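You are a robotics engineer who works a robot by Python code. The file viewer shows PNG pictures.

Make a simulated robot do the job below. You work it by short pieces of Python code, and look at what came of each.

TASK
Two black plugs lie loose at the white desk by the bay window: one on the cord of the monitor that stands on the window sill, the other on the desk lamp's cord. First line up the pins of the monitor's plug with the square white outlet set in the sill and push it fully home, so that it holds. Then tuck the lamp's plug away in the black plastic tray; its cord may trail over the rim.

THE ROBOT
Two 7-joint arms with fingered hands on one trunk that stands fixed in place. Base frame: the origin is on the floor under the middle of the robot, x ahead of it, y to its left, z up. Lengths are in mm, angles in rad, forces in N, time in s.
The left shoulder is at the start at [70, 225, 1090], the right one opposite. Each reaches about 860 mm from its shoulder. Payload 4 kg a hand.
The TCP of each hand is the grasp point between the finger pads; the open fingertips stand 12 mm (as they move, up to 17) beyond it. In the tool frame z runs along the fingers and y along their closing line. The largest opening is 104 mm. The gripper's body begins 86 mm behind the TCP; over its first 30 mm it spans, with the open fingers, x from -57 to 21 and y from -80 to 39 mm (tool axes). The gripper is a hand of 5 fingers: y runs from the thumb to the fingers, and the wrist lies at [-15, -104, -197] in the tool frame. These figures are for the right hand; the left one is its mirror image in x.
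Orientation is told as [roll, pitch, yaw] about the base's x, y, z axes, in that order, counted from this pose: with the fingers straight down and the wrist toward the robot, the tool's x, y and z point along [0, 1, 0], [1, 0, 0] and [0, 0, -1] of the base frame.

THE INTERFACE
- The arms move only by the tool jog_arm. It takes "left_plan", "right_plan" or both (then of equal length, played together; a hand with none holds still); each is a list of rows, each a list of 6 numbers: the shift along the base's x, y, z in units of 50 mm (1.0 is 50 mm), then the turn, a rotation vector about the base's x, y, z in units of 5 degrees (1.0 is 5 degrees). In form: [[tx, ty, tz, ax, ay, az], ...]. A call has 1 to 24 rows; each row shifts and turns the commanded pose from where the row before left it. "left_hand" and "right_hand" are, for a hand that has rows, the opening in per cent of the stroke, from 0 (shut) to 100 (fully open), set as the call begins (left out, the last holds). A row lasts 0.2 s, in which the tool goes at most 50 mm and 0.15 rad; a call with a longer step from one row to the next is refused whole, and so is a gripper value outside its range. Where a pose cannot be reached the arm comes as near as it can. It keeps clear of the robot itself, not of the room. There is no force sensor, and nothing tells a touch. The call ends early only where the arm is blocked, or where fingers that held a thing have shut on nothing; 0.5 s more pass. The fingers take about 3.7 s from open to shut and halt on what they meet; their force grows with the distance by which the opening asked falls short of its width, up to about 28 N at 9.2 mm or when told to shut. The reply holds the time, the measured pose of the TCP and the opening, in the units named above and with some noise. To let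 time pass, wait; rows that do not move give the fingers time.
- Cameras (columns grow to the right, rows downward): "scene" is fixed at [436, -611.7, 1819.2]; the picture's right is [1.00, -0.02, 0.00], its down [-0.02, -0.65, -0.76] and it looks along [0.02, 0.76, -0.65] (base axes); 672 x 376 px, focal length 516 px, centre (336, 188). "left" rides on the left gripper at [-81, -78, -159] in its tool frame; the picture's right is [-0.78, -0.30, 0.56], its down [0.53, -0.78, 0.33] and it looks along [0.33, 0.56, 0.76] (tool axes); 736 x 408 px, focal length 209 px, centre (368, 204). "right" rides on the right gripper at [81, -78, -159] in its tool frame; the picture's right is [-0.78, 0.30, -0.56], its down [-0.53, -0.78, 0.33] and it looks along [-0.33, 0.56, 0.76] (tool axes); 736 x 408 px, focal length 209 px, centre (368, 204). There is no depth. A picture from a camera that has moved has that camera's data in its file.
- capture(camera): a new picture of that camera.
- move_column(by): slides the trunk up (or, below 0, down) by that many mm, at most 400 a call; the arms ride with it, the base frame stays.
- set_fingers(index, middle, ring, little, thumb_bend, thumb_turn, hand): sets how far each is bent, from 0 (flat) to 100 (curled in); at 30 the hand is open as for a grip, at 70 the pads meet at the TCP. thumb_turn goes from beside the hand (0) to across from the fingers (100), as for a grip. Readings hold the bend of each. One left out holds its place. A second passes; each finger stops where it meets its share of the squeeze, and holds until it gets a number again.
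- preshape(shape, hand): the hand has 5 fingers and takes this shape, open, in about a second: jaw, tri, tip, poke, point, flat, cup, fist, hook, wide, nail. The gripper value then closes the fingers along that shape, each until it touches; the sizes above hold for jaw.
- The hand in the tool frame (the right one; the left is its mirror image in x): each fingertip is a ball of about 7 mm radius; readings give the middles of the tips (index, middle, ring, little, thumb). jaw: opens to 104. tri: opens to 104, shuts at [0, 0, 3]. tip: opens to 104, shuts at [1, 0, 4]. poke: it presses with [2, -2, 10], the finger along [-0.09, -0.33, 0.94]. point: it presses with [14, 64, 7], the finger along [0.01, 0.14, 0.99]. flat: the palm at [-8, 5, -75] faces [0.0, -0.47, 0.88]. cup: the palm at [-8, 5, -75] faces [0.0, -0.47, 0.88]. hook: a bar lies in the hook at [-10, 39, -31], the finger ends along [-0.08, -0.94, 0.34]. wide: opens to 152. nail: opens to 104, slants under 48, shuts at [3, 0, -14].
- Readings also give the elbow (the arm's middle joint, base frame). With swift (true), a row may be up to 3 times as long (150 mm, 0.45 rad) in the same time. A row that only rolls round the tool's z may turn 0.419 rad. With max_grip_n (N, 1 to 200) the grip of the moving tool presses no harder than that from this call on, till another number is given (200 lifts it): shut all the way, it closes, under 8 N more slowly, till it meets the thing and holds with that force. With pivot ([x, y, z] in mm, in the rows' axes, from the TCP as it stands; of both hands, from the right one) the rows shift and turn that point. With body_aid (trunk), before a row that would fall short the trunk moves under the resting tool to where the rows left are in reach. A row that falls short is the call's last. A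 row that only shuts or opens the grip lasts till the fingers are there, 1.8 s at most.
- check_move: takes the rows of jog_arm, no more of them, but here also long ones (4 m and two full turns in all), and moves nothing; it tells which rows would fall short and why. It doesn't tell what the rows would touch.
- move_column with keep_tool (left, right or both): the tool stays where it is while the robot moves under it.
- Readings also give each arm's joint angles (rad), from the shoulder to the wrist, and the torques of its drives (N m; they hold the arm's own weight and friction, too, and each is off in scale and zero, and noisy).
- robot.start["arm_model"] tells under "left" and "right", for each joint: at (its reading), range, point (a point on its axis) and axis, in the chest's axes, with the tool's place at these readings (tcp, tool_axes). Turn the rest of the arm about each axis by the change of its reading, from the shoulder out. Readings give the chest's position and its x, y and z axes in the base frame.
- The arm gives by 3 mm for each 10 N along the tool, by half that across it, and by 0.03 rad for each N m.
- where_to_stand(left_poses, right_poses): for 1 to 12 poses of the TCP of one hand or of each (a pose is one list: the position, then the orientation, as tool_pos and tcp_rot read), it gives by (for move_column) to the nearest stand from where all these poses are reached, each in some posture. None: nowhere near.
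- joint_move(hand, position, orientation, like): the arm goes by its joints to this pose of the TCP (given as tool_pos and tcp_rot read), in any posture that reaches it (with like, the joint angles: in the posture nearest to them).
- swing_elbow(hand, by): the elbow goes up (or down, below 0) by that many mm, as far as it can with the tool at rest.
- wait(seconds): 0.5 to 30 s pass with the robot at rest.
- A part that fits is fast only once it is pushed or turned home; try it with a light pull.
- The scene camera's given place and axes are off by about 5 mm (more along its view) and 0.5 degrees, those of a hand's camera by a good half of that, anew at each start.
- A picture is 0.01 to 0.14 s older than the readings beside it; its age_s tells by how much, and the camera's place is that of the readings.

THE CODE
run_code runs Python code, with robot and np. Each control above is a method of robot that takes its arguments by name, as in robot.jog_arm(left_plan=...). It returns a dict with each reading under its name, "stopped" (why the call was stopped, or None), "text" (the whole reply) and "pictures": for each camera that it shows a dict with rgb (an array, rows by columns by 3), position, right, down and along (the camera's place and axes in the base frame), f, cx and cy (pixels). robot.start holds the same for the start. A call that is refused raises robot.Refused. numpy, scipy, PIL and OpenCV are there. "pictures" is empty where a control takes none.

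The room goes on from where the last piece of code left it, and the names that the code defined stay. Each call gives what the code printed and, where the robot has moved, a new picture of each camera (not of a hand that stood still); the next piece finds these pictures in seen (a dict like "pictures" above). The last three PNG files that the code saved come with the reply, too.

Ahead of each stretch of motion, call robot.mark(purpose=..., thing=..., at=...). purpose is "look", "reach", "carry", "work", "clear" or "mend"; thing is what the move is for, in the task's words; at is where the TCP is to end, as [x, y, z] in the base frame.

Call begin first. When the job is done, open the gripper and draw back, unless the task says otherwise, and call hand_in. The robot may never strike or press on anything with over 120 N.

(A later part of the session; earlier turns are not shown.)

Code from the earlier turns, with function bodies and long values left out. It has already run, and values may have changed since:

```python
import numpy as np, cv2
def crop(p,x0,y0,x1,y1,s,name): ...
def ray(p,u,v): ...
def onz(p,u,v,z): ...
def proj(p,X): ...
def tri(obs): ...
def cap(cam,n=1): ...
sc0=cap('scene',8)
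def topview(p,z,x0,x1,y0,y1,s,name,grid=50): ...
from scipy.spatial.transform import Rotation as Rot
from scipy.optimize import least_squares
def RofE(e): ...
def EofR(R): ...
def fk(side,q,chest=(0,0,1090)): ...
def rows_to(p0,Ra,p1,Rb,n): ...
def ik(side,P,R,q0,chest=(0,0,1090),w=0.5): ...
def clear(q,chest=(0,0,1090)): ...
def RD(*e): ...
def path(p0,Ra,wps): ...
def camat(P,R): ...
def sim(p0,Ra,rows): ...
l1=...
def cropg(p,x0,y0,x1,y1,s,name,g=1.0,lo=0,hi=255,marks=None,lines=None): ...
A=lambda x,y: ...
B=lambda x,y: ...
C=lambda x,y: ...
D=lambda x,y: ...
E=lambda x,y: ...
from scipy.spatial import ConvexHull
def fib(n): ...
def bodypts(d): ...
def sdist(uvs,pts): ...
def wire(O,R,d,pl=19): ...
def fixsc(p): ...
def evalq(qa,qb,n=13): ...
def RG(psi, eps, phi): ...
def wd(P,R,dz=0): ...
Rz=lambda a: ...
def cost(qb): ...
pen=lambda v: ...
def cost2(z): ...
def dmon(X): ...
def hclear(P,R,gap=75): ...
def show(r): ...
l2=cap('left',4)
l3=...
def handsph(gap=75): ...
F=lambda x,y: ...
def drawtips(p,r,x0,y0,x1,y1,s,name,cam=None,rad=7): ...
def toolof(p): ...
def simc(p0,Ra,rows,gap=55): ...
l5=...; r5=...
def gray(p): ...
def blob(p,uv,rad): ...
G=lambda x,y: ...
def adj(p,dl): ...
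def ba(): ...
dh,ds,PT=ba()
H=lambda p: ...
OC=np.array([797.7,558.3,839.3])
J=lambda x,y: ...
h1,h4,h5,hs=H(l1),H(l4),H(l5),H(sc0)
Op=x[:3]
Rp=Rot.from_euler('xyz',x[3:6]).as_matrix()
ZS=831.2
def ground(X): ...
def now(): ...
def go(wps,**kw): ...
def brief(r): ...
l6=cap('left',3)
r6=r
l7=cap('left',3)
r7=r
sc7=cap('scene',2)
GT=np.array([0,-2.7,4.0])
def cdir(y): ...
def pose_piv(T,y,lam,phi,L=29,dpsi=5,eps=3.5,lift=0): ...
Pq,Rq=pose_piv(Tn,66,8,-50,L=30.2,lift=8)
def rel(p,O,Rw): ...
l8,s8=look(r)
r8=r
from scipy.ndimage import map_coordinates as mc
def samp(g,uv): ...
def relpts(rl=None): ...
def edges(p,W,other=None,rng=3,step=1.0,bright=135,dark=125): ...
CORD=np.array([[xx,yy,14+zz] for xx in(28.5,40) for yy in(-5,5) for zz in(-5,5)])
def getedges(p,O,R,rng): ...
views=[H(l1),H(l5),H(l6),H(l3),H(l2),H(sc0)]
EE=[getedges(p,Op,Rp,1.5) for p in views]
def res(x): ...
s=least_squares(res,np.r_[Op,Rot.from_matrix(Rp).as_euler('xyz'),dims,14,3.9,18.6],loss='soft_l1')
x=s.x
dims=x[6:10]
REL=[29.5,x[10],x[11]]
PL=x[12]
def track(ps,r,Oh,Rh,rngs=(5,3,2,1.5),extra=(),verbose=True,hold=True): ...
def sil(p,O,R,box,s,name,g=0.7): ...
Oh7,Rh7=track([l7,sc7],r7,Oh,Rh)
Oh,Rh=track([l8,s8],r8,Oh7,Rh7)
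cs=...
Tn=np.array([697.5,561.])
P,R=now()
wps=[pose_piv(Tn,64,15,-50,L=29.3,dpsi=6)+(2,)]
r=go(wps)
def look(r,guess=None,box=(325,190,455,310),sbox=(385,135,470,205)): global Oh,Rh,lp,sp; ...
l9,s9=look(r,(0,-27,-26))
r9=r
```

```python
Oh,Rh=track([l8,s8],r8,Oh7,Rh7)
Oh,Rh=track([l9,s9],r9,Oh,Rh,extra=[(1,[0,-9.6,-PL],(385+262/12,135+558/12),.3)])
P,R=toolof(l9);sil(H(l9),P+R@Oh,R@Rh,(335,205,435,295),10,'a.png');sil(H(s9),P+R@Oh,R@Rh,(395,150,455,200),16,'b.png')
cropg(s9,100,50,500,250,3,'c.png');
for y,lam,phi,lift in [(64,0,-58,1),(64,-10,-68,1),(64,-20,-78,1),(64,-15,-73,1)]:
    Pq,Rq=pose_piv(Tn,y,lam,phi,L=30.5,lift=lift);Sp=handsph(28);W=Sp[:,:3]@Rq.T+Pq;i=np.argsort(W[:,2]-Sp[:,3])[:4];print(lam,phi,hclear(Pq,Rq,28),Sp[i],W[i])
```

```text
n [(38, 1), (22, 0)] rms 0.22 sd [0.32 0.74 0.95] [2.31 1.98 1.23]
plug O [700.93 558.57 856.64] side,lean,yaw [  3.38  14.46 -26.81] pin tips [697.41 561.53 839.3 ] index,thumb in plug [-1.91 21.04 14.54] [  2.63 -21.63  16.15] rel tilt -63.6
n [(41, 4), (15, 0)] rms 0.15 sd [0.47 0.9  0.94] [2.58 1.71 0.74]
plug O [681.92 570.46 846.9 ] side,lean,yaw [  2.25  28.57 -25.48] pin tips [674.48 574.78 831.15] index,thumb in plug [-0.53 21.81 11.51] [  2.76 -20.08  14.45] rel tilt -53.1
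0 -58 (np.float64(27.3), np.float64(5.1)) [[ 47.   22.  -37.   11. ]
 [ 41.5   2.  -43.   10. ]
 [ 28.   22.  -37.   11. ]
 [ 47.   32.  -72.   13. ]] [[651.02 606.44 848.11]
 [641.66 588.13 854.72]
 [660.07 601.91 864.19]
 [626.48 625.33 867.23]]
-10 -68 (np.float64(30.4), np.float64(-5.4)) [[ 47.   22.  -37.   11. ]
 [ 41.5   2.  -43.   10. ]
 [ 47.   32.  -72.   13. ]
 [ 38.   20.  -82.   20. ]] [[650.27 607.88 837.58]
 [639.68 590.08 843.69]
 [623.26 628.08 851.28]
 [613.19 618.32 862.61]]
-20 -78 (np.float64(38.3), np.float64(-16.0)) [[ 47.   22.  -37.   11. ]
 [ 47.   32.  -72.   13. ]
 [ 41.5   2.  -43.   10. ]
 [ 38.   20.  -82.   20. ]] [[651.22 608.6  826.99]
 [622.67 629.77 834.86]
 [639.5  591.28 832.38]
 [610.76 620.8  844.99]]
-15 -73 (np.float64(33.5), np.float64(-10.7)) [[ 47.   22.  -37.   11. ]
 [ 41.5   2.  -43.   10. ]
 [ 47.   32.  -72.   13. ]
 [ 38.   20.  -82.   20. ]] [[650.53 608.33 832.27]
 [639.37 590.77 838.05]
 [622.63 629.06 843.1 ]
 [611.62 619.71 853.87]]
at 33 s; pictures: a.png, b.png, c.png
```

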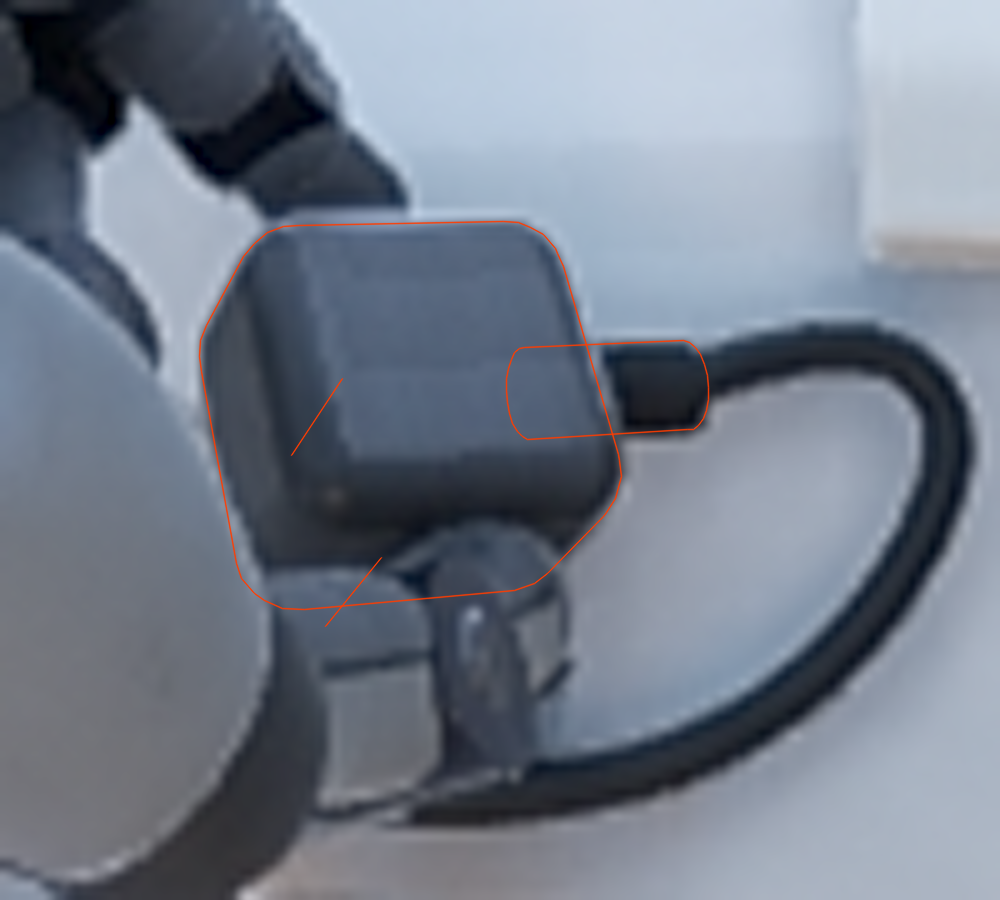

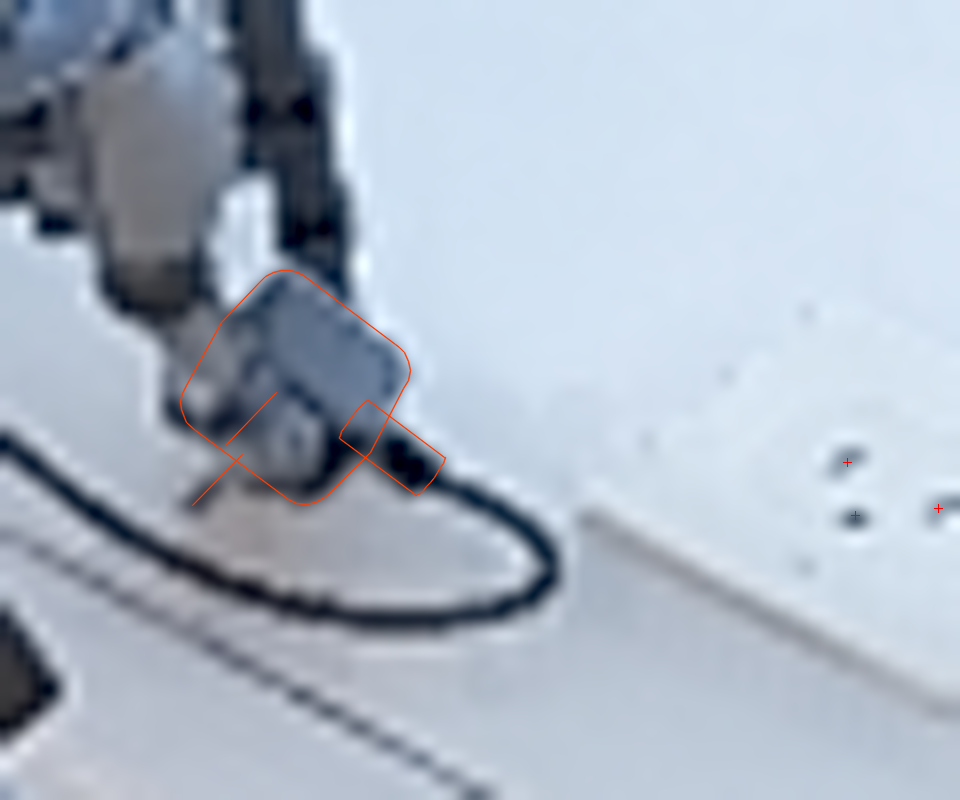

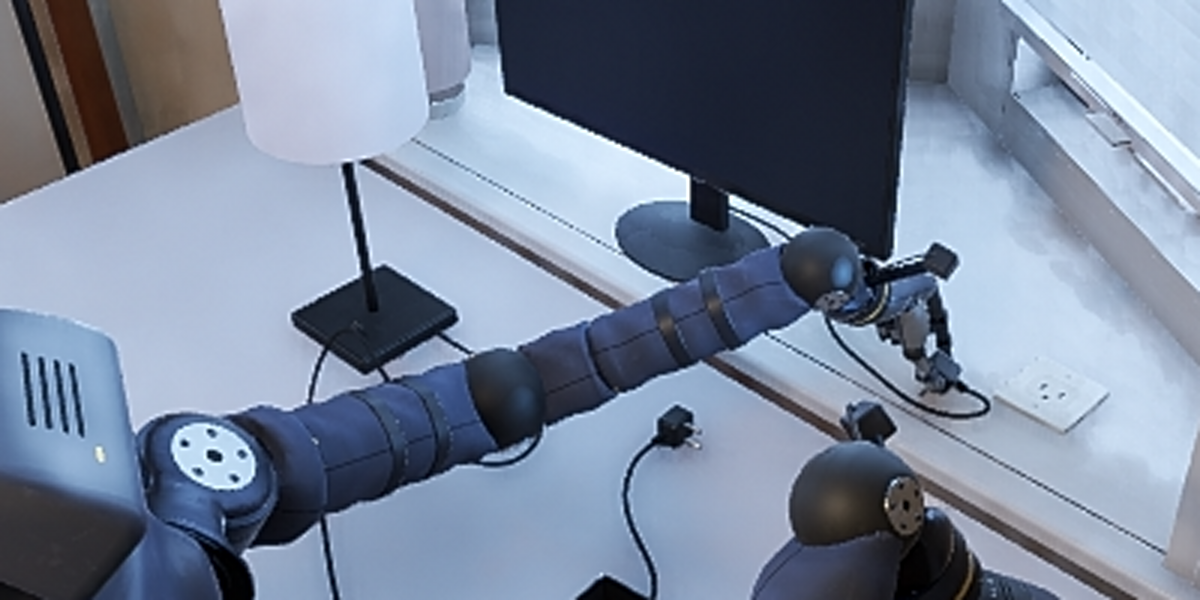

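```python
def pose_G(G,psi,eps,phi):
    Rr=RG(psi,eps,phi);return np.array(G,float)-Rr@GT,Rr
P,R=now();G0=P+R@GT;print(G0)
wps=[pose_G(G0+[-1,-3,-.5],67,2,-12)+(3,),pose_G(G0+[-2,-6,-1],56,1,5)+(4,),pose_G(G0+[-3,-8,-1],40,0,20)+(4,)]
rows=path(P,R,wps);print(simc(P,R,rows,28).T);t=robot.check_move(left_plan=rows)['text'];print(t)
if t.startswith('every'):
    robot.mark(purpose='work',thing="monitor's plug",at=list(wps[-1][0]))
    r=go(wps,max_grip_n=2.5);brief(r)
    l10,s10=look(r,(0,33,-53));r10=r
```

```text
[687.78 567.6  857.88]
[[ 18.2  18.5  18.4  19.8  23.5  29.   35.7  43.2  51.1  57.1  61.4]
 [ 17.8  17.7  17.7  17.5  17.4  17.4  17.5  17.4  17.5  17.6  17.4]
 [569.  577.  586.  593.  600.  607.  613.  615.  616.  617.  617. ]]
every row is in reach
left fingertips at the last pose, as now bent (base frame): [[701.0, 574.0, 857.0], [692.0, 550.0, 915.0], [682.0, 559.0, 927.0], [676.0, 565.0, 937.0], [669.0, 545.0, 857.0]]
None [685.8, 561.3, 860.9] [20.11  0.29 39.94] gap 27.6 [60.0, 97.0, 98.0, 99.0, 58.0, 100.0] [-0.2, 18.7, 5.0] [0.2, -24.1, 2.8] 
 q [1.351, 0.621, -0.749, 0.681, 0.298, -1.431, 0.431] tq [23.33, 2.47, 3.72, 4.07, -0.5, 0.41, -0.04] [342.5, 405.5, 986.1] [0.3, 0.3, 1030.2]
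tool [687.92 560.43 859.71] [20.14  0.3  39.91]
n [(35, 3), (15, 0)] rms 0.22 sd [0.55 1.11 0.76] [3.61 2.07 1.07]
plug O [681.78 565.75 844.6 ] side,lean,yaw [  2.65  27.58 -49.74] pin tips [677.05 572.62 828.71] index,thumb in plug [ 1.12 20.48 11.21] [  0.1  -22.17  15.39] rel tilt -7.5
at 36 s; pictures: scene, left, a.png, b.png
```

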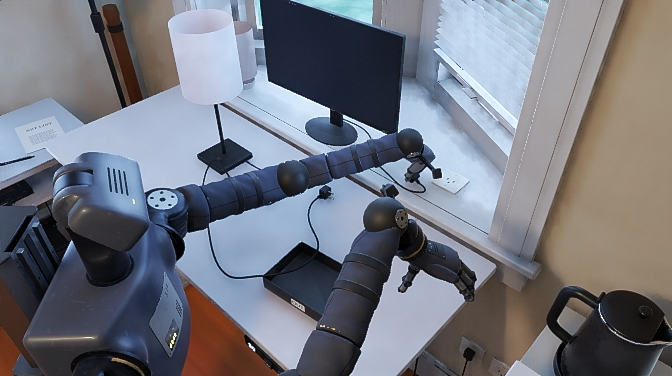

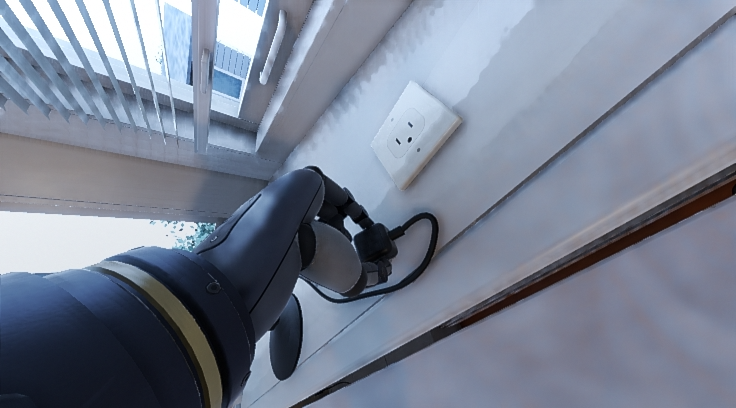

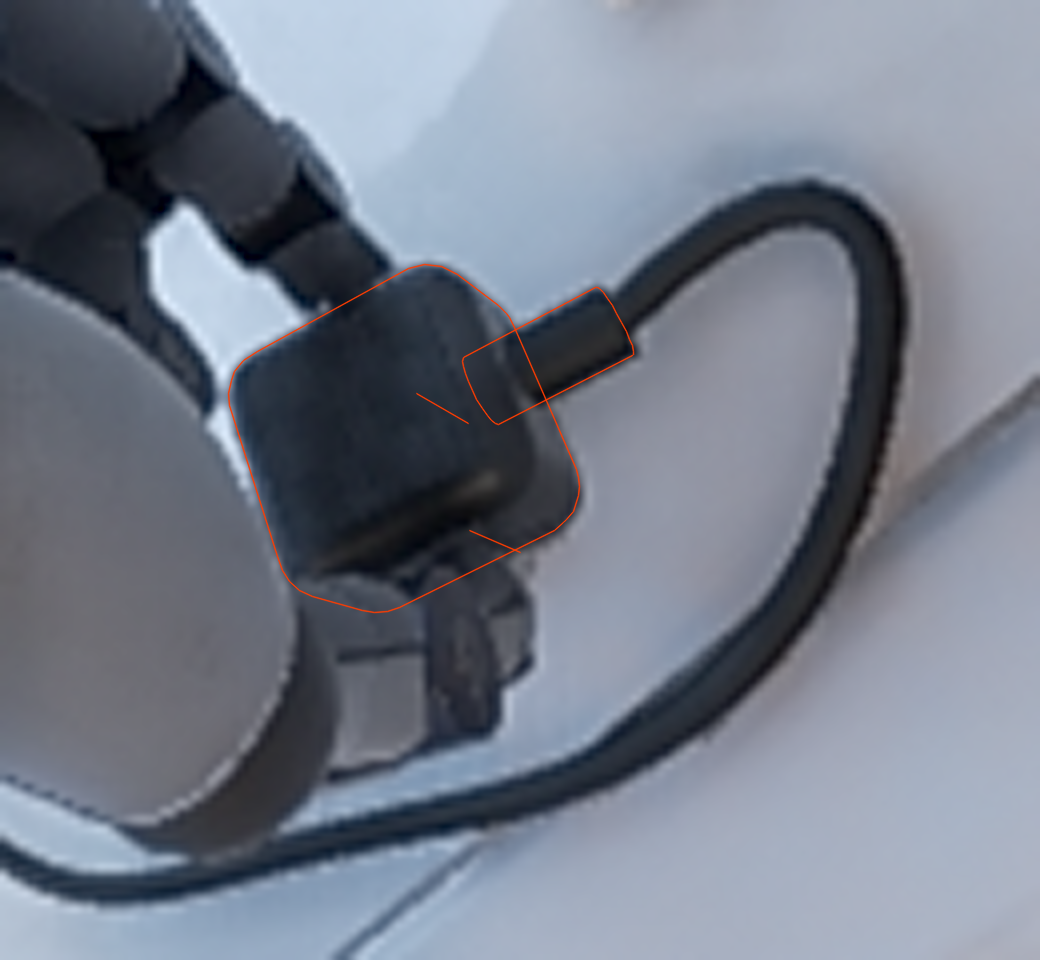

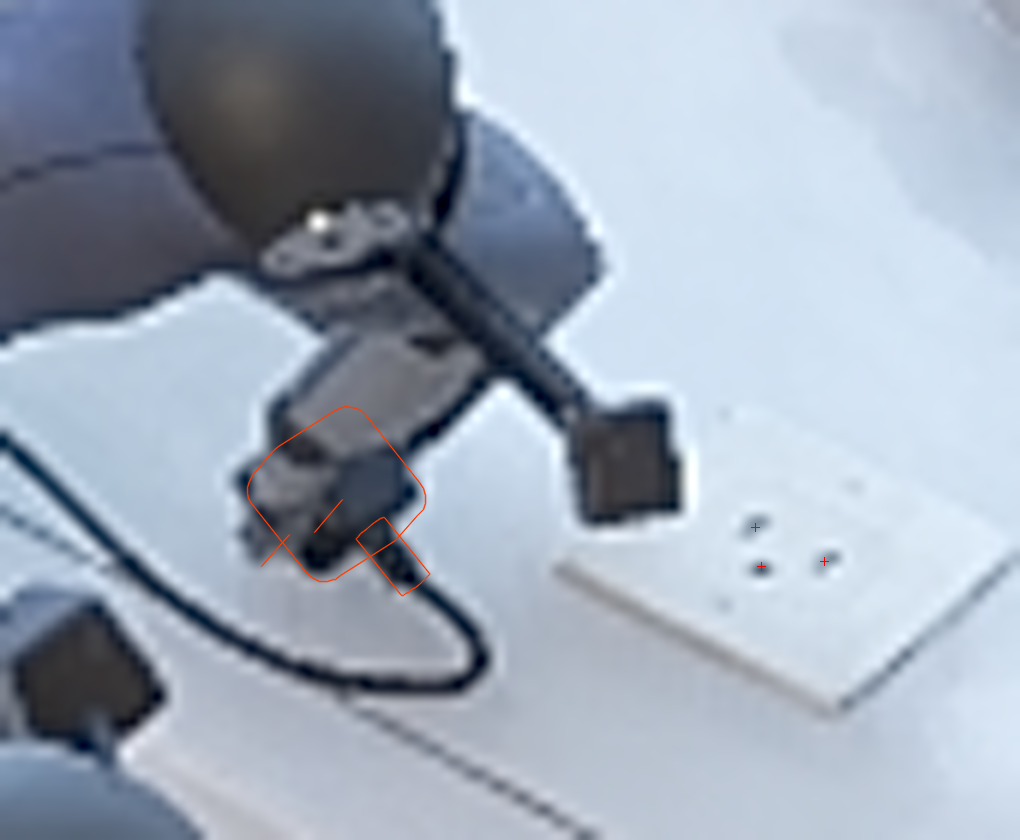

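```python
nv=np.array([1,1,0])/2**.5;tv=np.array([1,-1,0])/2**.5
def NT(n,t,z): return np.r_[(OC+n*nv+t*tv)[:2],z]
def toNT(X): return np.array([(X-OC)@nv,(X-OC)@tv,X[2]-OC[2]])
P,R=now();G0=P+R@GT;print(toNT(G0))
wps=[pose_G(NT(-76,-70,858),15,0,32)+(4,),pose_G(NT(-72,-48,858.5),-15,0,43)+(5,),pose_G(NT(-70,-18,858.5),-45,0,53)+(5,)]
rows=path(P,R,wps);print(simc(P,R,rows,28).T);t=robot.check_move(left_plan=rows+path(*wps[-1][:2],[pose_G(NT(0,0,853),-45,0,53)+(3,)]))['text'];print(t)
if t.startswith('every'):
    robot.mark(purpose='carry',thing="monitor's plug",at=list(wps[-1][0]))
    r=go(wps);brief(r)
    l11,s11=look(r,(0,30,-135),sbox=(400,145,485,215));r11=r
```

```text
[-78.7  -80.74  16.67]
[[ 69.2  77.1  85.4  92.1  98.8 105.5 112.2 118.8 125.2 127.8 128.4 128.7
  129.  127.5]
 [ 17.   17.6  18.1  18.5  18.7  18.7  18.8  19.   19.   19.   18.9  18.9
   19.   19. ]
 [611.  604.  598.  591.  583.  575.  569.  563.  559.  554.  552.  551.
  552.  555. ]]
every row is in reach
left fingertips at the last pose, as now bent (base frame): [[813.0, 544.0, 854.0], [768.0, 531.0, 895.0], [769.0, 536.0, 912.0], [770.0, 538.0, 925.0], [781.0, 574.0, 854.0]]
None [734.6, 518.8, 860.6] [ 52.83  -0.17 -44.52] gap 27.6 [60.0, 97.0, 98.0, 99.0, 58.0, 100.0] [-0.2, 18.7, 5.0] [0.2, -24.1, 2.8] 
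 q [1.08, 0.986, -0.864, 1.187, 1.056, -0.667, -0.96] tq [18.8, 8.65, 8.68, 2.96, -0.05, 1.1, -0.12] [248.7, 493.3, 951.6] [0.4, 0.5, 1031.7]
tool [734.67 517.18 860.45] [ 52.91  -0.18 -44.65]
n [(55, 0), (6, 0)] rms 0.27 sd [0.85 0.48 1.17] [1.1  2.15 1.29]
plug O [740.03 526.25 846.03] side,lean,yaw [   0.92   31.82 -129.27] pin tips [746.25 533.4  830.79] index,thumb in plug [ 1.11 20.81 13.66] [ -1.81 -21.95  14.31] rel tilt 20.9
at 39 s; pictures: scene, left, a.png, b.png
```

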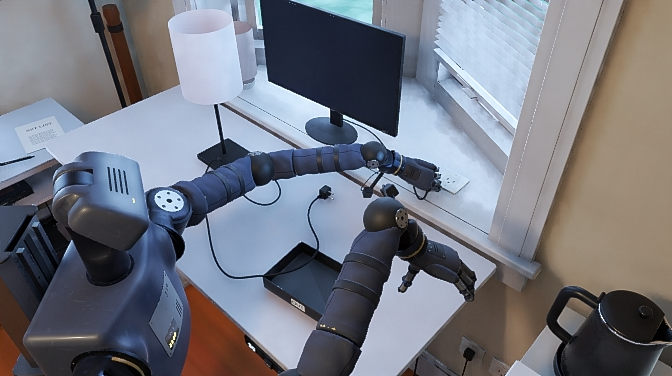

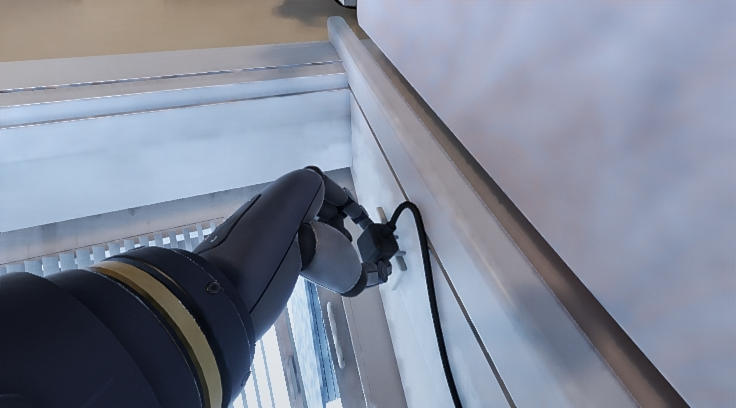

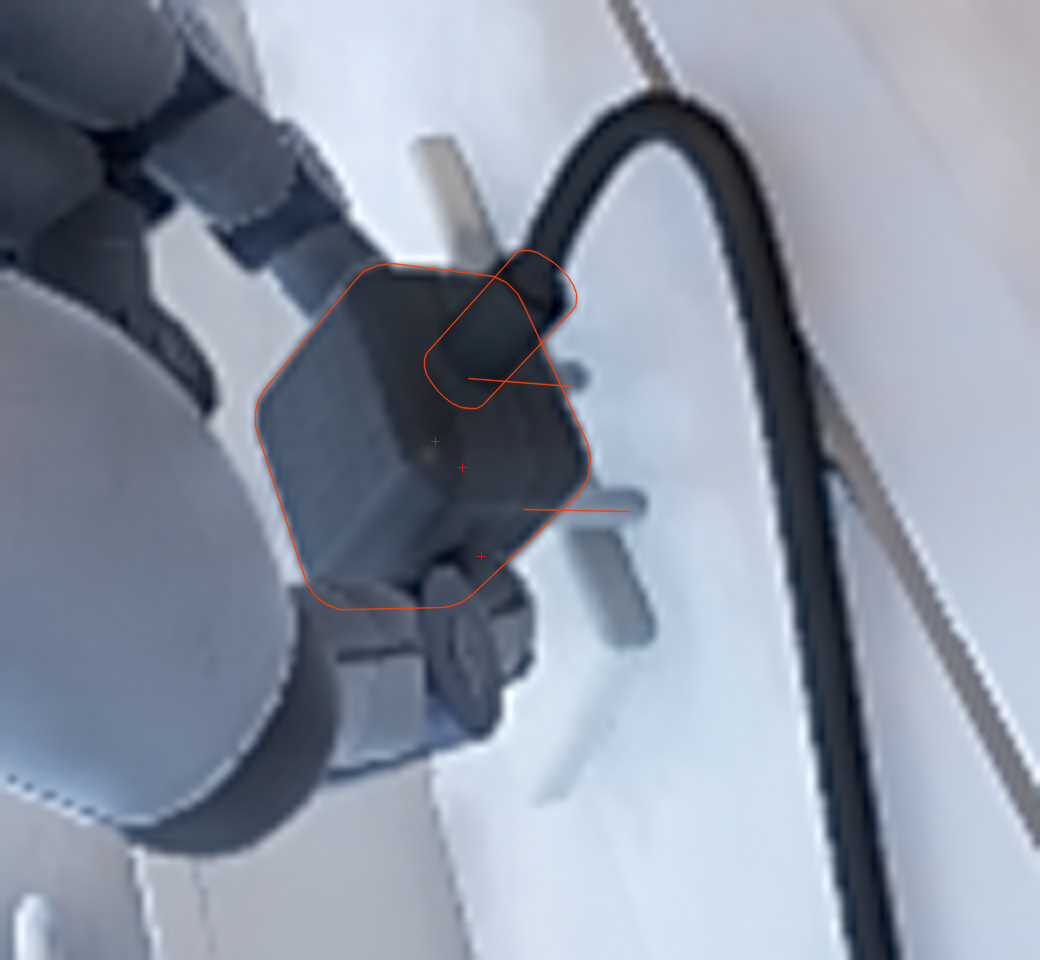

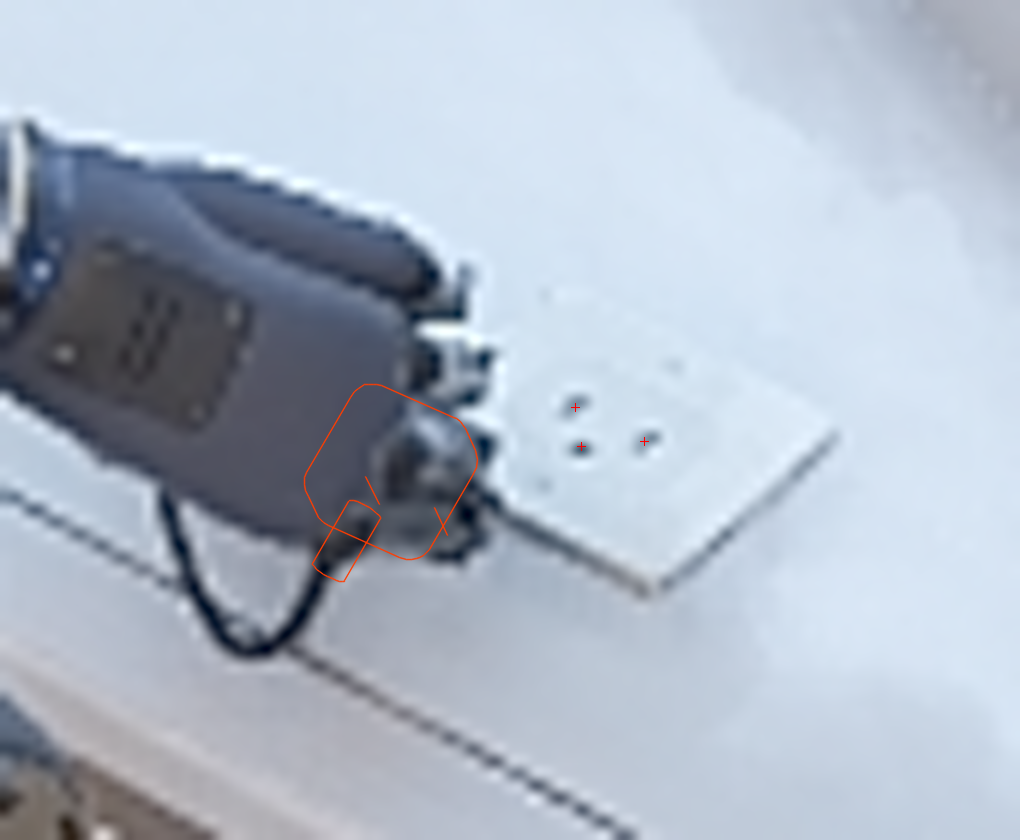

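```python
for a,b in [(378,996),(428,458),(892,562)]: print(toNT(onz(H(l6),330+a/6,180+b/6,OC[2])))
print(toNT(onz(H(l9),325+780/8,190+308/8,OC[2])),toNT(onz(H(l9),325+785/8,190+330/8,ZS)))
Oh,Rh=track([l11],r11,Oh,Rh,extra=[(0,[0,-9.6,-PL+1.5],(325+632/8,190+503/8),.3),(0,[0,9.6,-PL+1.5],(325+573/8,190+376/8),.3)])
P,R=toolof(l11);print(toNT(P+R@GT),toNT(P+R@(Oh+Rh@[0,0,-PL])))
def plate(): 
    c=[NT(a*40.4,b*40.4,z) for z in(OC[2],ZS) for a,b in[(-1,-1),(-1,1),(1,1),(1,-1)]]
    return [(c[i],c[(i+1)%4]) for i in range(4)]+[(c[4],c[5]),(c[4],c[7])]
cropg(H(l11),350,195,430,300,10,'a.png',0.7,lines=plate()+wire(P+R@Oh,R@Rh,dims,PL)[-2:])
cropg(H(l10),360,70,470,200,8,'b.png',0.7,lines=plate(),marks=[PT[k] for k in('sL','sR','ea','nS','fS')]);
```

```text
[-41.17 -40.25   0.  ]
[ 38.46 -40.99   0.  ]
[39.64 39.92  0.  ]
[-42.46 -40.59   0.  ] [-41.51 -39.74  -8.1 ]
n [(58, 0)] rms 0.16 sd [0.31 0.3  0.56] [0.6  0.66 1.06]
plug O [736.95 524.67 846.24] side,lean,yaw [   0.76   28.23 -130.29] pin tips [742.62 530.99 830.43] index,thumb in plug [-1.07 22.21 11.73] [ -3.32 -20.57  12.8 ] rel tilt 24.6
[-70.47 -18.2   18.73] [-58.26 -19.63  -8.87]
at 39 s; pictures: a.png, b.png
```

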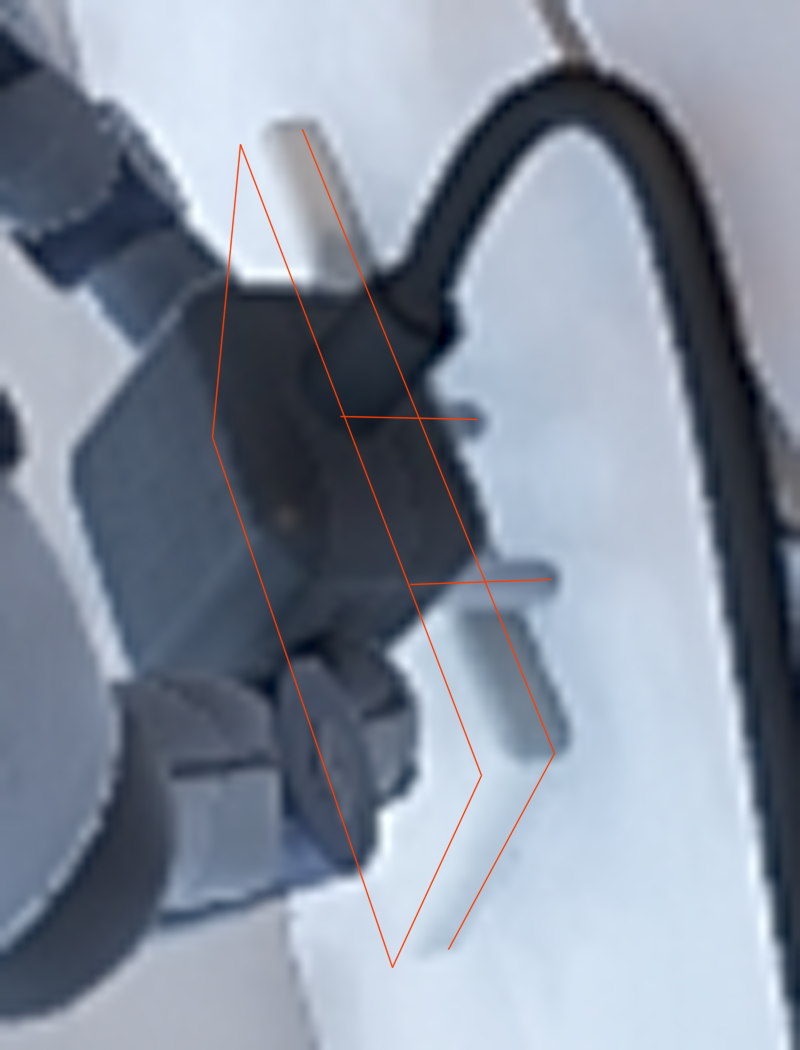

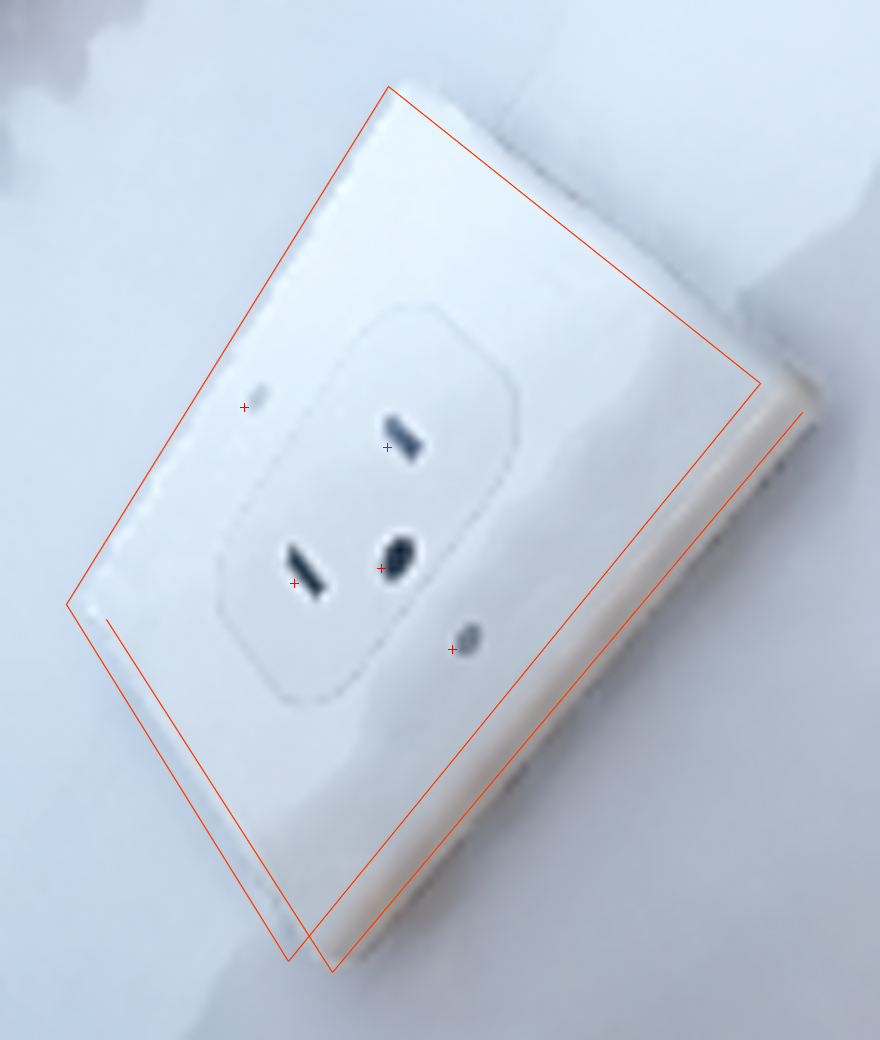

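```python
def best(p,r):
    P,R=toolof(p);return (P+r['left_tool_pos'])/2,Rot.from_matrix([R,RofE(r['left_tcp_rot'])]).mean().as_matrix()
for p,r_ in ((l5,r5),(l6,r6),(l7,r7),(l8,r8),(l9,r9),(l10,r10),(l11,r11)):
    f_=fk('left',np.array(r_['left_joint angles']),(0,0,1030.6))[0];print(toolof(p)[0]-f_,r_['left_tool_pos']-f_)
cmdP,cmdR=best(l11,r11)
def go(wps,**kw):
    global cmdP,cmdR
    rows=path(cmdP,cmdR,wps);r=robot.jog_arm(left_plan=rows,**kw)
    if r['stopped'] is None: cmdP,cmdR=np.array(wps[-1][0],float),wps[-1][1]
    else: print('STOPPED',r['stopped']);cmdP,cmdR=np.array(r['left_tool_pos']),RofE(r['left_tcp_rot'])
    return r
wps=[pose_G(NT(n,t,z),-46,0,53)+(k,) for n,t,z,k in[(-56,-14,859.5,3),(-50,-13.5,861.3,2),(-45,-13.5,862.5,2),(-40.5,-13.5,863,2)]]
robot.mark(purpose='work',thing="monitor's plug",at=list(wps[-1][0]))
r=go(wps);brief(r)
def look(r,guess=None,box=(335,190,445,305)):
    global lp,Oh,Rh
    lp=cap('left',3);P,R=toolof(lp);print('G cam',toNT(P+R@GT),'G read',toNT(r['left_tool_pos']+R@GT),'cmd',toNT(cmdP+cmdR@GT),np.degrees(EofR(R)))
    if guess is not None:
        g=Rh.T@(GT-Oh);Rh=R.T@Rot.from_euler('xyz',guess,degrees=True).as_matrix();Oh=GT-Rh@g
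    Oh,Rh=track([lp],r,Oh,Rh)
    sil(H(lp),P+R@Oh,R@Rh,box,9,'a.png');cropg(lp,*box,9,'b.png',0.6)
    return lp
l12=look(r,(0,2,-135));r12=r
```

```text
[ 0.05  0.09 -0.59] [-0.27  0.91 -0.74]
[-0.29  0.23 -0.35] [-0.67  0.24 -0.62]
[-0.17 -0.76 -1.67] [-0.53 -0.72 -1.86]
[-0.47 -0.75 -0.89] [ 0.62  0.4  -1.14]
[ 0.12 -0.56 -1.72] [-0.2  -2.03 -1.15]
[ 0.87 -1.17 -2.55] [-1.25 -0.3  -1.36]
[ 0.3  -0.96 -1.03] [ 0.22  0.66 -0.88]
STOPPED stopped in row 9 (left hand): the held thing left the tool; the commanded pose is now the measured one
stopped in row 9 (left hand): the held thing left the tool; the commanded pose is now the measured one [759.0, 535.4, 866.1] [ 52.77   0.   -45.95] gap 19.1 [66.0, 97.0, 98.0, 99.0, 61.0, 100.0] [-0.6, 13.8, 3.3] [0.3, -20.2, 3.1] 
 q [1.155, 0.901, -0.85, 0.976, 1.201, -0.668, -1.21] tq [19.84, 6.91, 7.06, 3.38, 0.09, 0.92, -0.04] [273.9, 474.4, 953.7] [0.2, 0.4, 1031.7]
G cam [-40.87 -13.07  24.1 ] G read [-40.33 -13.81  24.37] cmd [-40.33 -13.82  24.38] [ 52.77  -0.12 -46.03]
n [(20, 0)] rms 0.55 sd [2.57 2.08 3.62] [ 9.98  5.64 14.83]
plug O [757.51 545.32 850.44] side,lean,yaw [ -24.2     6.65 -128.52] pin tips [752.94 551.39 834.18] index,thumb in plug [ 5.48 14.46 21.48] [  0.59 -16.32   7.87] rel tilt 50.5
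at 42 s; pictures: scene, left, a.png, b.png
```

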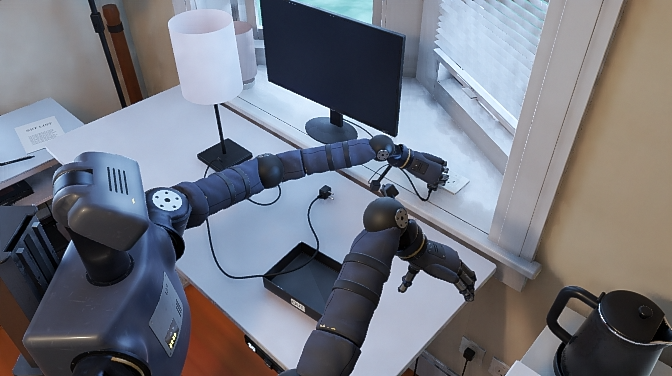

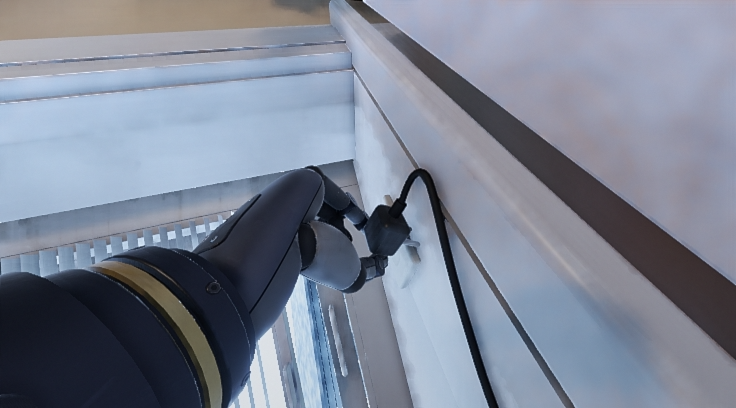

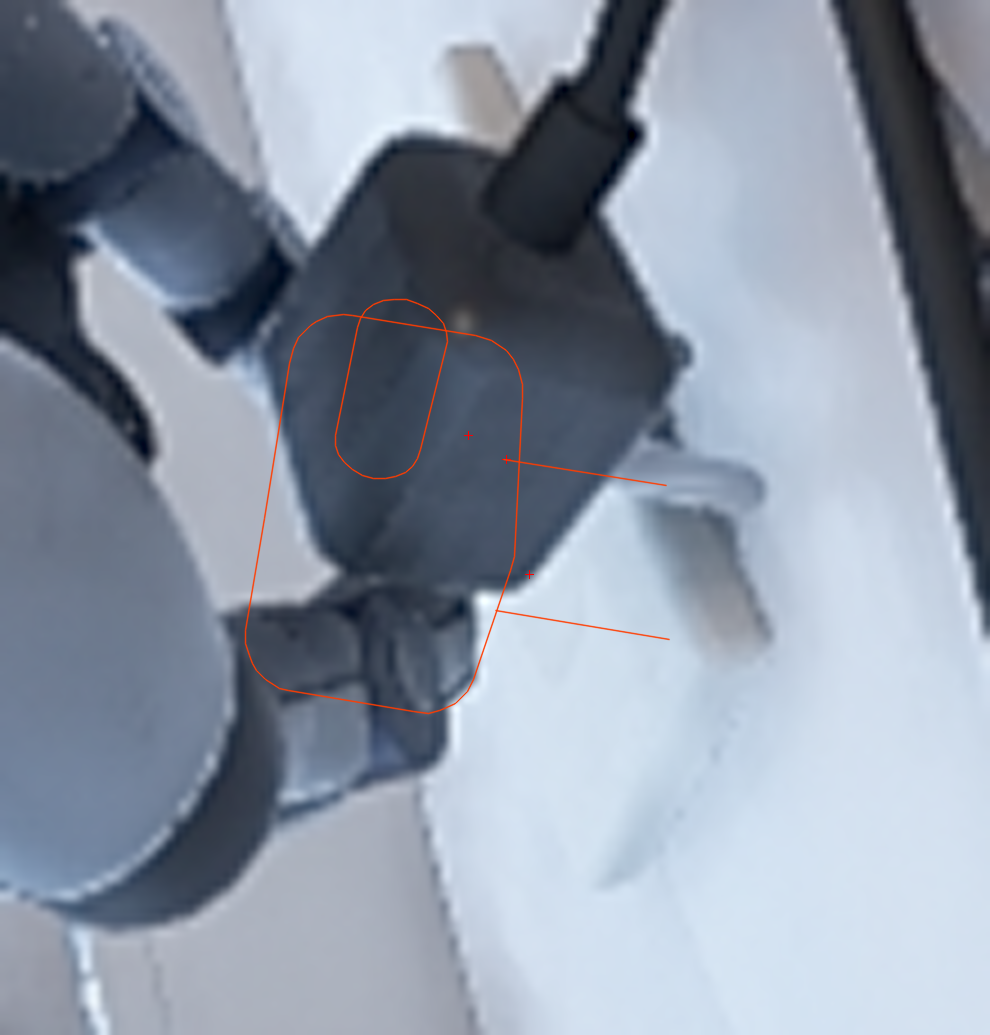

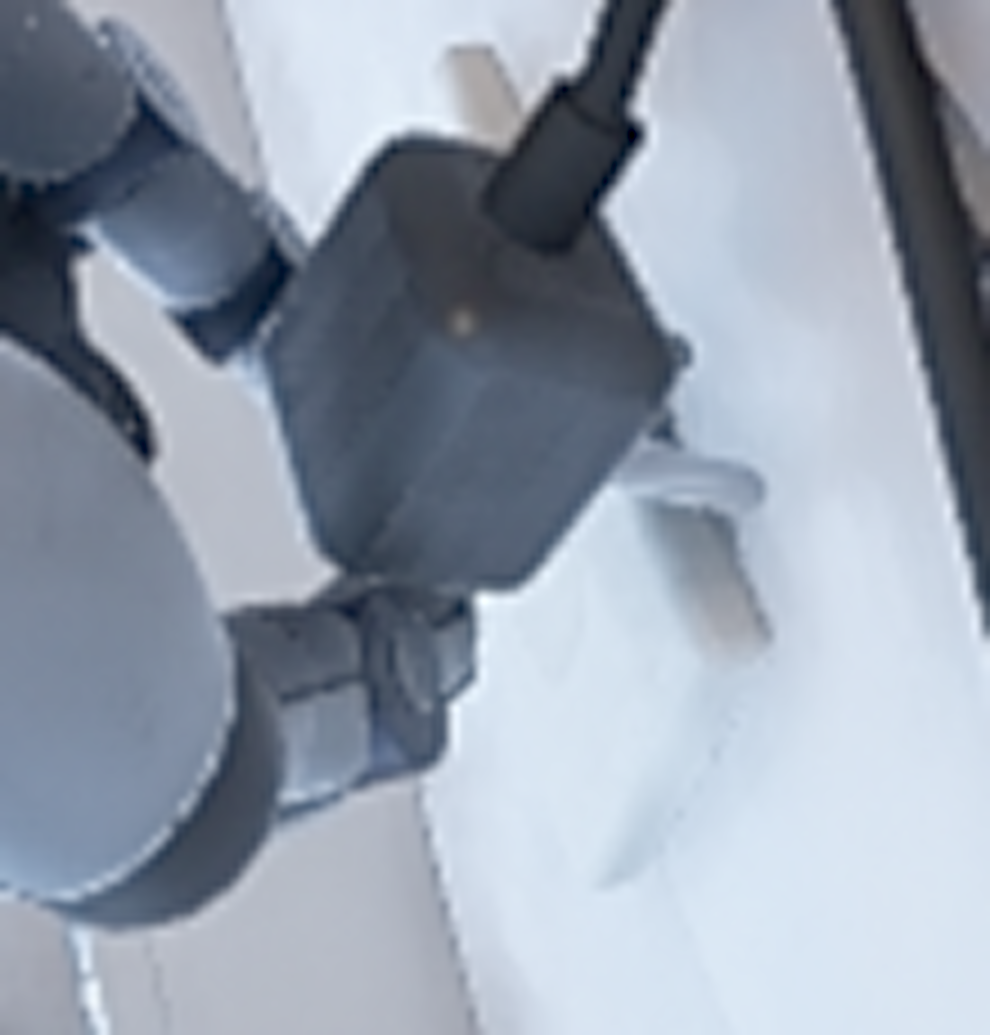

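```python
l12=cap('left',3);s12=cap('scene',3)
K=lambda x,y:(335+x/9,190+y/9)
P,R=toolof(l12)
Rw=Rot.from_euler('xyz',(0,15,-115),degrees=True).as_matrix();O=NT(-48,-12,848)
Oh,Rh=rel(l12,O,Rw)
ex=[(0,[0,-9.6,-PL+1.5],K(745,487),.3),(0,[0,9.6,-PL+1.5],K(672,352),.4),(0,[29.5,0,REL[1]],K(605,105),.4)]
s=least_squares(lambda x:np.concatenate([(proj(H(l12),x[:3]+Rot.from_euler('xyz',x[3:]).as_matrix()@X)-uv) for _,X,uv,_ in ex]+[sdist(proj(H(l12),bodypts(dims)@Rot.from_euler('xyz',x[3:]).as_matrix().T+x[:3]),np.array([K(*a) for a in[(400,132),(262,350),(320,550),(510,588),(680,375),(320,230),(600,490),(280,450)]]))]),np.r_[O,np.radians([0,15,-115])])
Oh,Rh=rel(l12,s.x[:3],Rot.from_euler('xyz',s.x[3:]).as_matrix())
Oh,Rh=track([l12],r12,Oh,Rh,rngs=(2,1.5),extra=ex,hold=False)
print(toNT(P+R@Oh),[toNT(P+R@(Oh+Rh@[0,s_*9.6,-PL])) for s_ in(-1,1)])
sil(H(l12),P+R@Oh,R@Rh,(335,190,445,305),9,'a.png');sil(H(s12),P+R@Oh,R@Rh,(380,135,485,215),10,'b.png')
```

```text
n [(80, 3)] rms 0.29 sd [0.24 0.23 0.4 ] [0.71 0.74 0.97]
plug O [739.08 524.99 846.31] side,lean,yaw [  -5.38   28.49 -123.96] pin tips [742.45 533.   830.6 ] index,thumb in plug [-24.32  24.6    8.57] [-31.27  -8.15   2.57] rel tilt 24.1
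[-65.   -17.9    7.01] [array([-59.21, -30.48,  -7.91]), array([-54.71, -11.88,  -9.49])]
at 42 s; pictures: a.png, b.png
```

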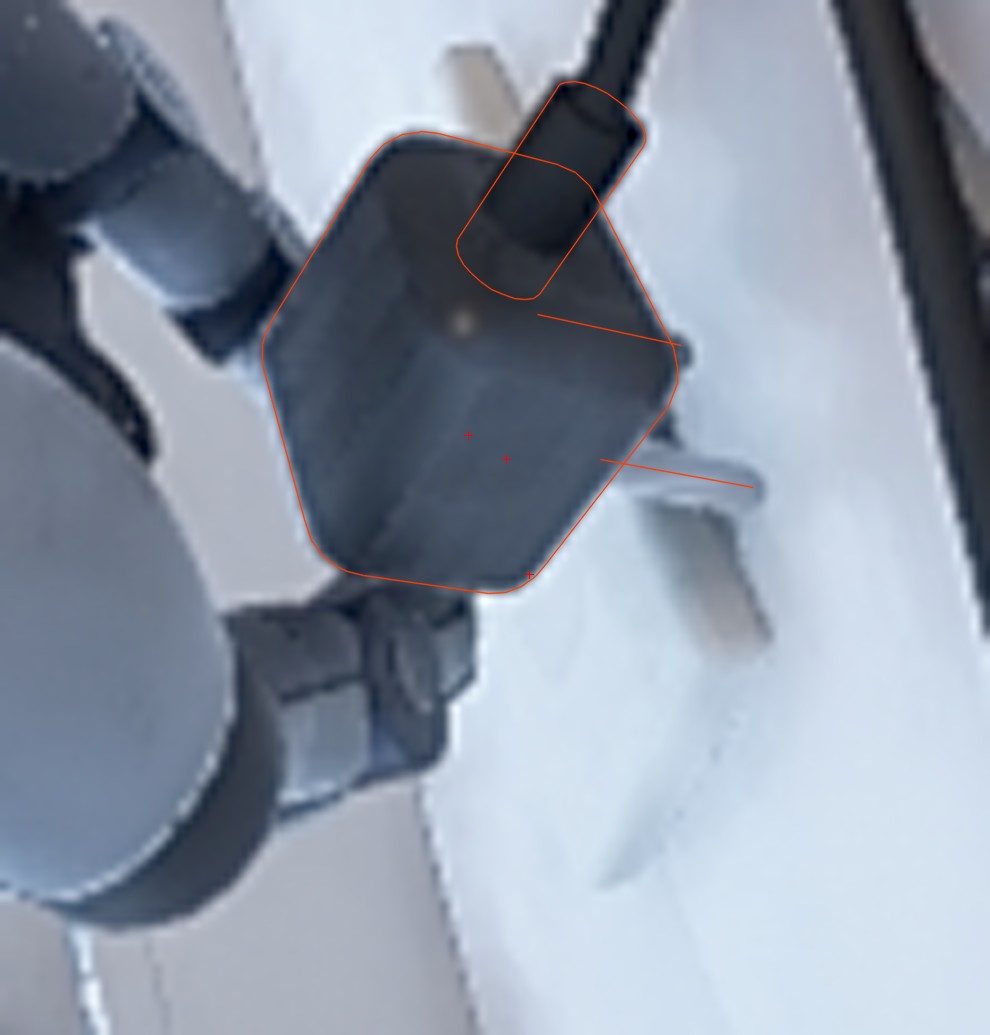

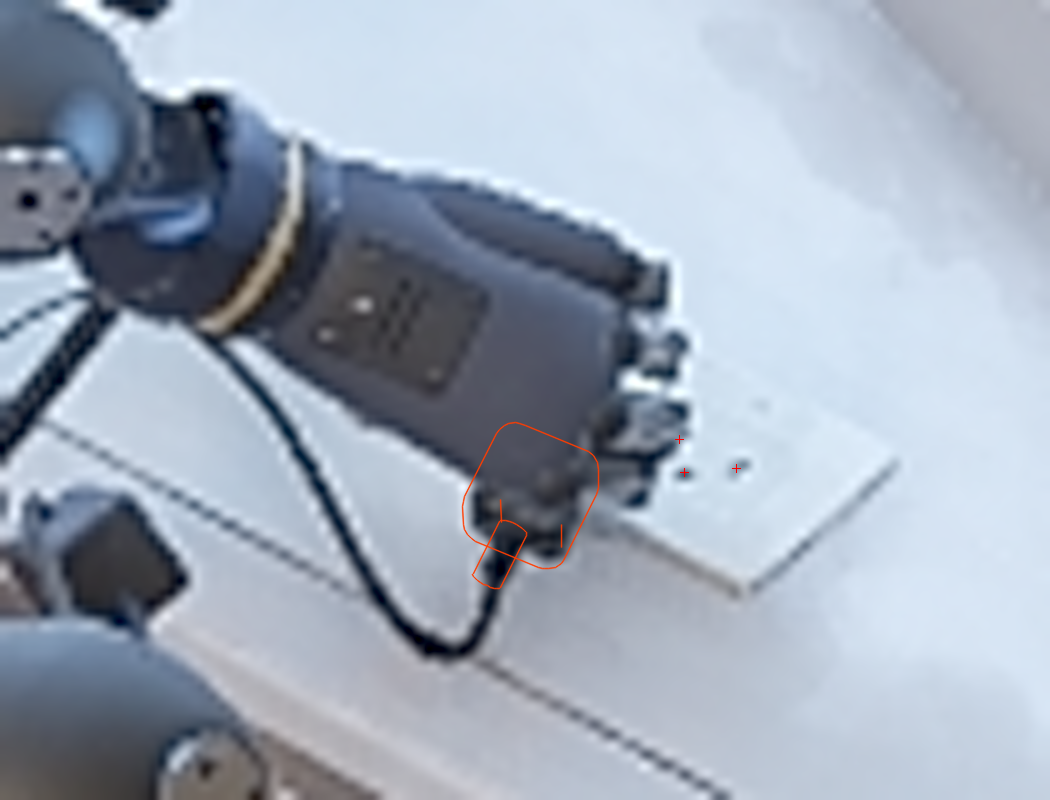

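```python
def trackS(p,r,Oh,Rh,extra=(),rngs=(3,2,1.5)):
    # plug standing on both pins
    P,R=toolof(p);hp=H(p);O=P+R@Oh;e=Rot.from_matrix(R@Rh).as_euler('xyz');x=np.r_[O,e]
    for rng in rngs:
        a,b=getedges(hp,x[:3],Rot.from_euler('xyz',x[3:]).as_matrix(),rng)
        def f(x):
            O=x[:3];Rw=Rot.from_euler('xyz',x[3:]).as_matrix();out=[[x[3]/.005,((O+Rw@[0,0,-PL+2])[2]-2-ZS)/1.0],sdist(proj(hp,bodypts(dims)@Rw.T+O),a)/.5]
            if len(b):out.append(sdist(proj(hp,relpts()@Rw.T+O),b)/.5)
            for i,X,uv,sg in extra: out.append((proj(hp,O+Rw@X)-uv)/sg)
            return np.concatenate(out)
        s=least_squares(f,x,loss='soft_l1');x=s.x
    print('standing',toNT(x[:3]),np.degrees(x[3:]),len(a),np.std(s.fun));return rel(p,x[:3],Rot.from_euler('xyz',x[3:]).as_matrix())
Oh,Rh=trackS(l12,r12,Oh,Rh,ex)
P,R=toolof(l12);Ow,Rw=P+R@Oh,R@Rh;yp=np.degrees(Rot.from_matrix(Rw).as_euler('xyz'))[2]+90
Gt=Ow+Rw@[0,0,13.5]+(cmdP-P)
Pq,Rq=pose_G(Gt,yp+2,0,61);print(yp,hclear(Pq,Rq,52))
wps=[(Pq,Rq,5)];print(simc(cmdP,cmdR,path(cmdP,cmdR,wps),52).T)
robot.mark(purpose='mend',thing="monitor's plug",at=list(Pq))
r=robot.jog_arm(left_plan=[[0]*6],left_hand=52,max_grip_n=7);print(r['left_finger_gap'],r['stopped'])
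if r['left_finger_gap']>46:
    r=go(wps);brief(r)
    l13=cap('left',3);r13=r;Oh,Rh=rel(l13,Ow,Rw);Oh,Rh=trackS(l13,r,Oh,Rh)
    print([Rh.T@(np.array(r['left_fingertips'][i])-Oh) for i in(0,4)])
    P,R=toolof(l13);sil(H(l13),P+R@Oh,R@Rh,(335,190,445,305),9,'a.png')
```

```text
standing [-64.61 -17.78   7.1 ] [  -3.74   30.1  -121.68] 81 1.500069756176965
-31.681622290102325 (np.float64(143.5), np.float64(18.8))
[[118.6 127.6 134.2 139.3 143.5]
 [ 23.   21.9  20.8  19.8  18.8]
 [573.  563.  553.  545.  538. ]]
53.2 None
None [736.8, 516.2, 860.1] [ 60.79  -0.17 -29.97] gap 53.5 [49.0, 93.0, 95.0, 96.0, 50.0, 100.0] [0.6, 34.8, 4.1] [-0.6, -34.4, 2.2] 
 q [1.014, 0.908, -0.838, 1.29, 0.403, -0.782, -0.405] tq [19.52, 7.4, 7.93, 3.02, -0.31, 0.73, -0.08] [260.4, 477.7, 929.3] [0.3, 0.4, 1031.7]
standing [-96.96 -23.09   7.79] [   0.16   29.95 -126.35] 102 0.5398408123758238
[array([-30.47,  47.36,  -3.16]), array([-21.92, -21.17,   1.74])]
at 44 s; pictures: scene, left, a.png
```

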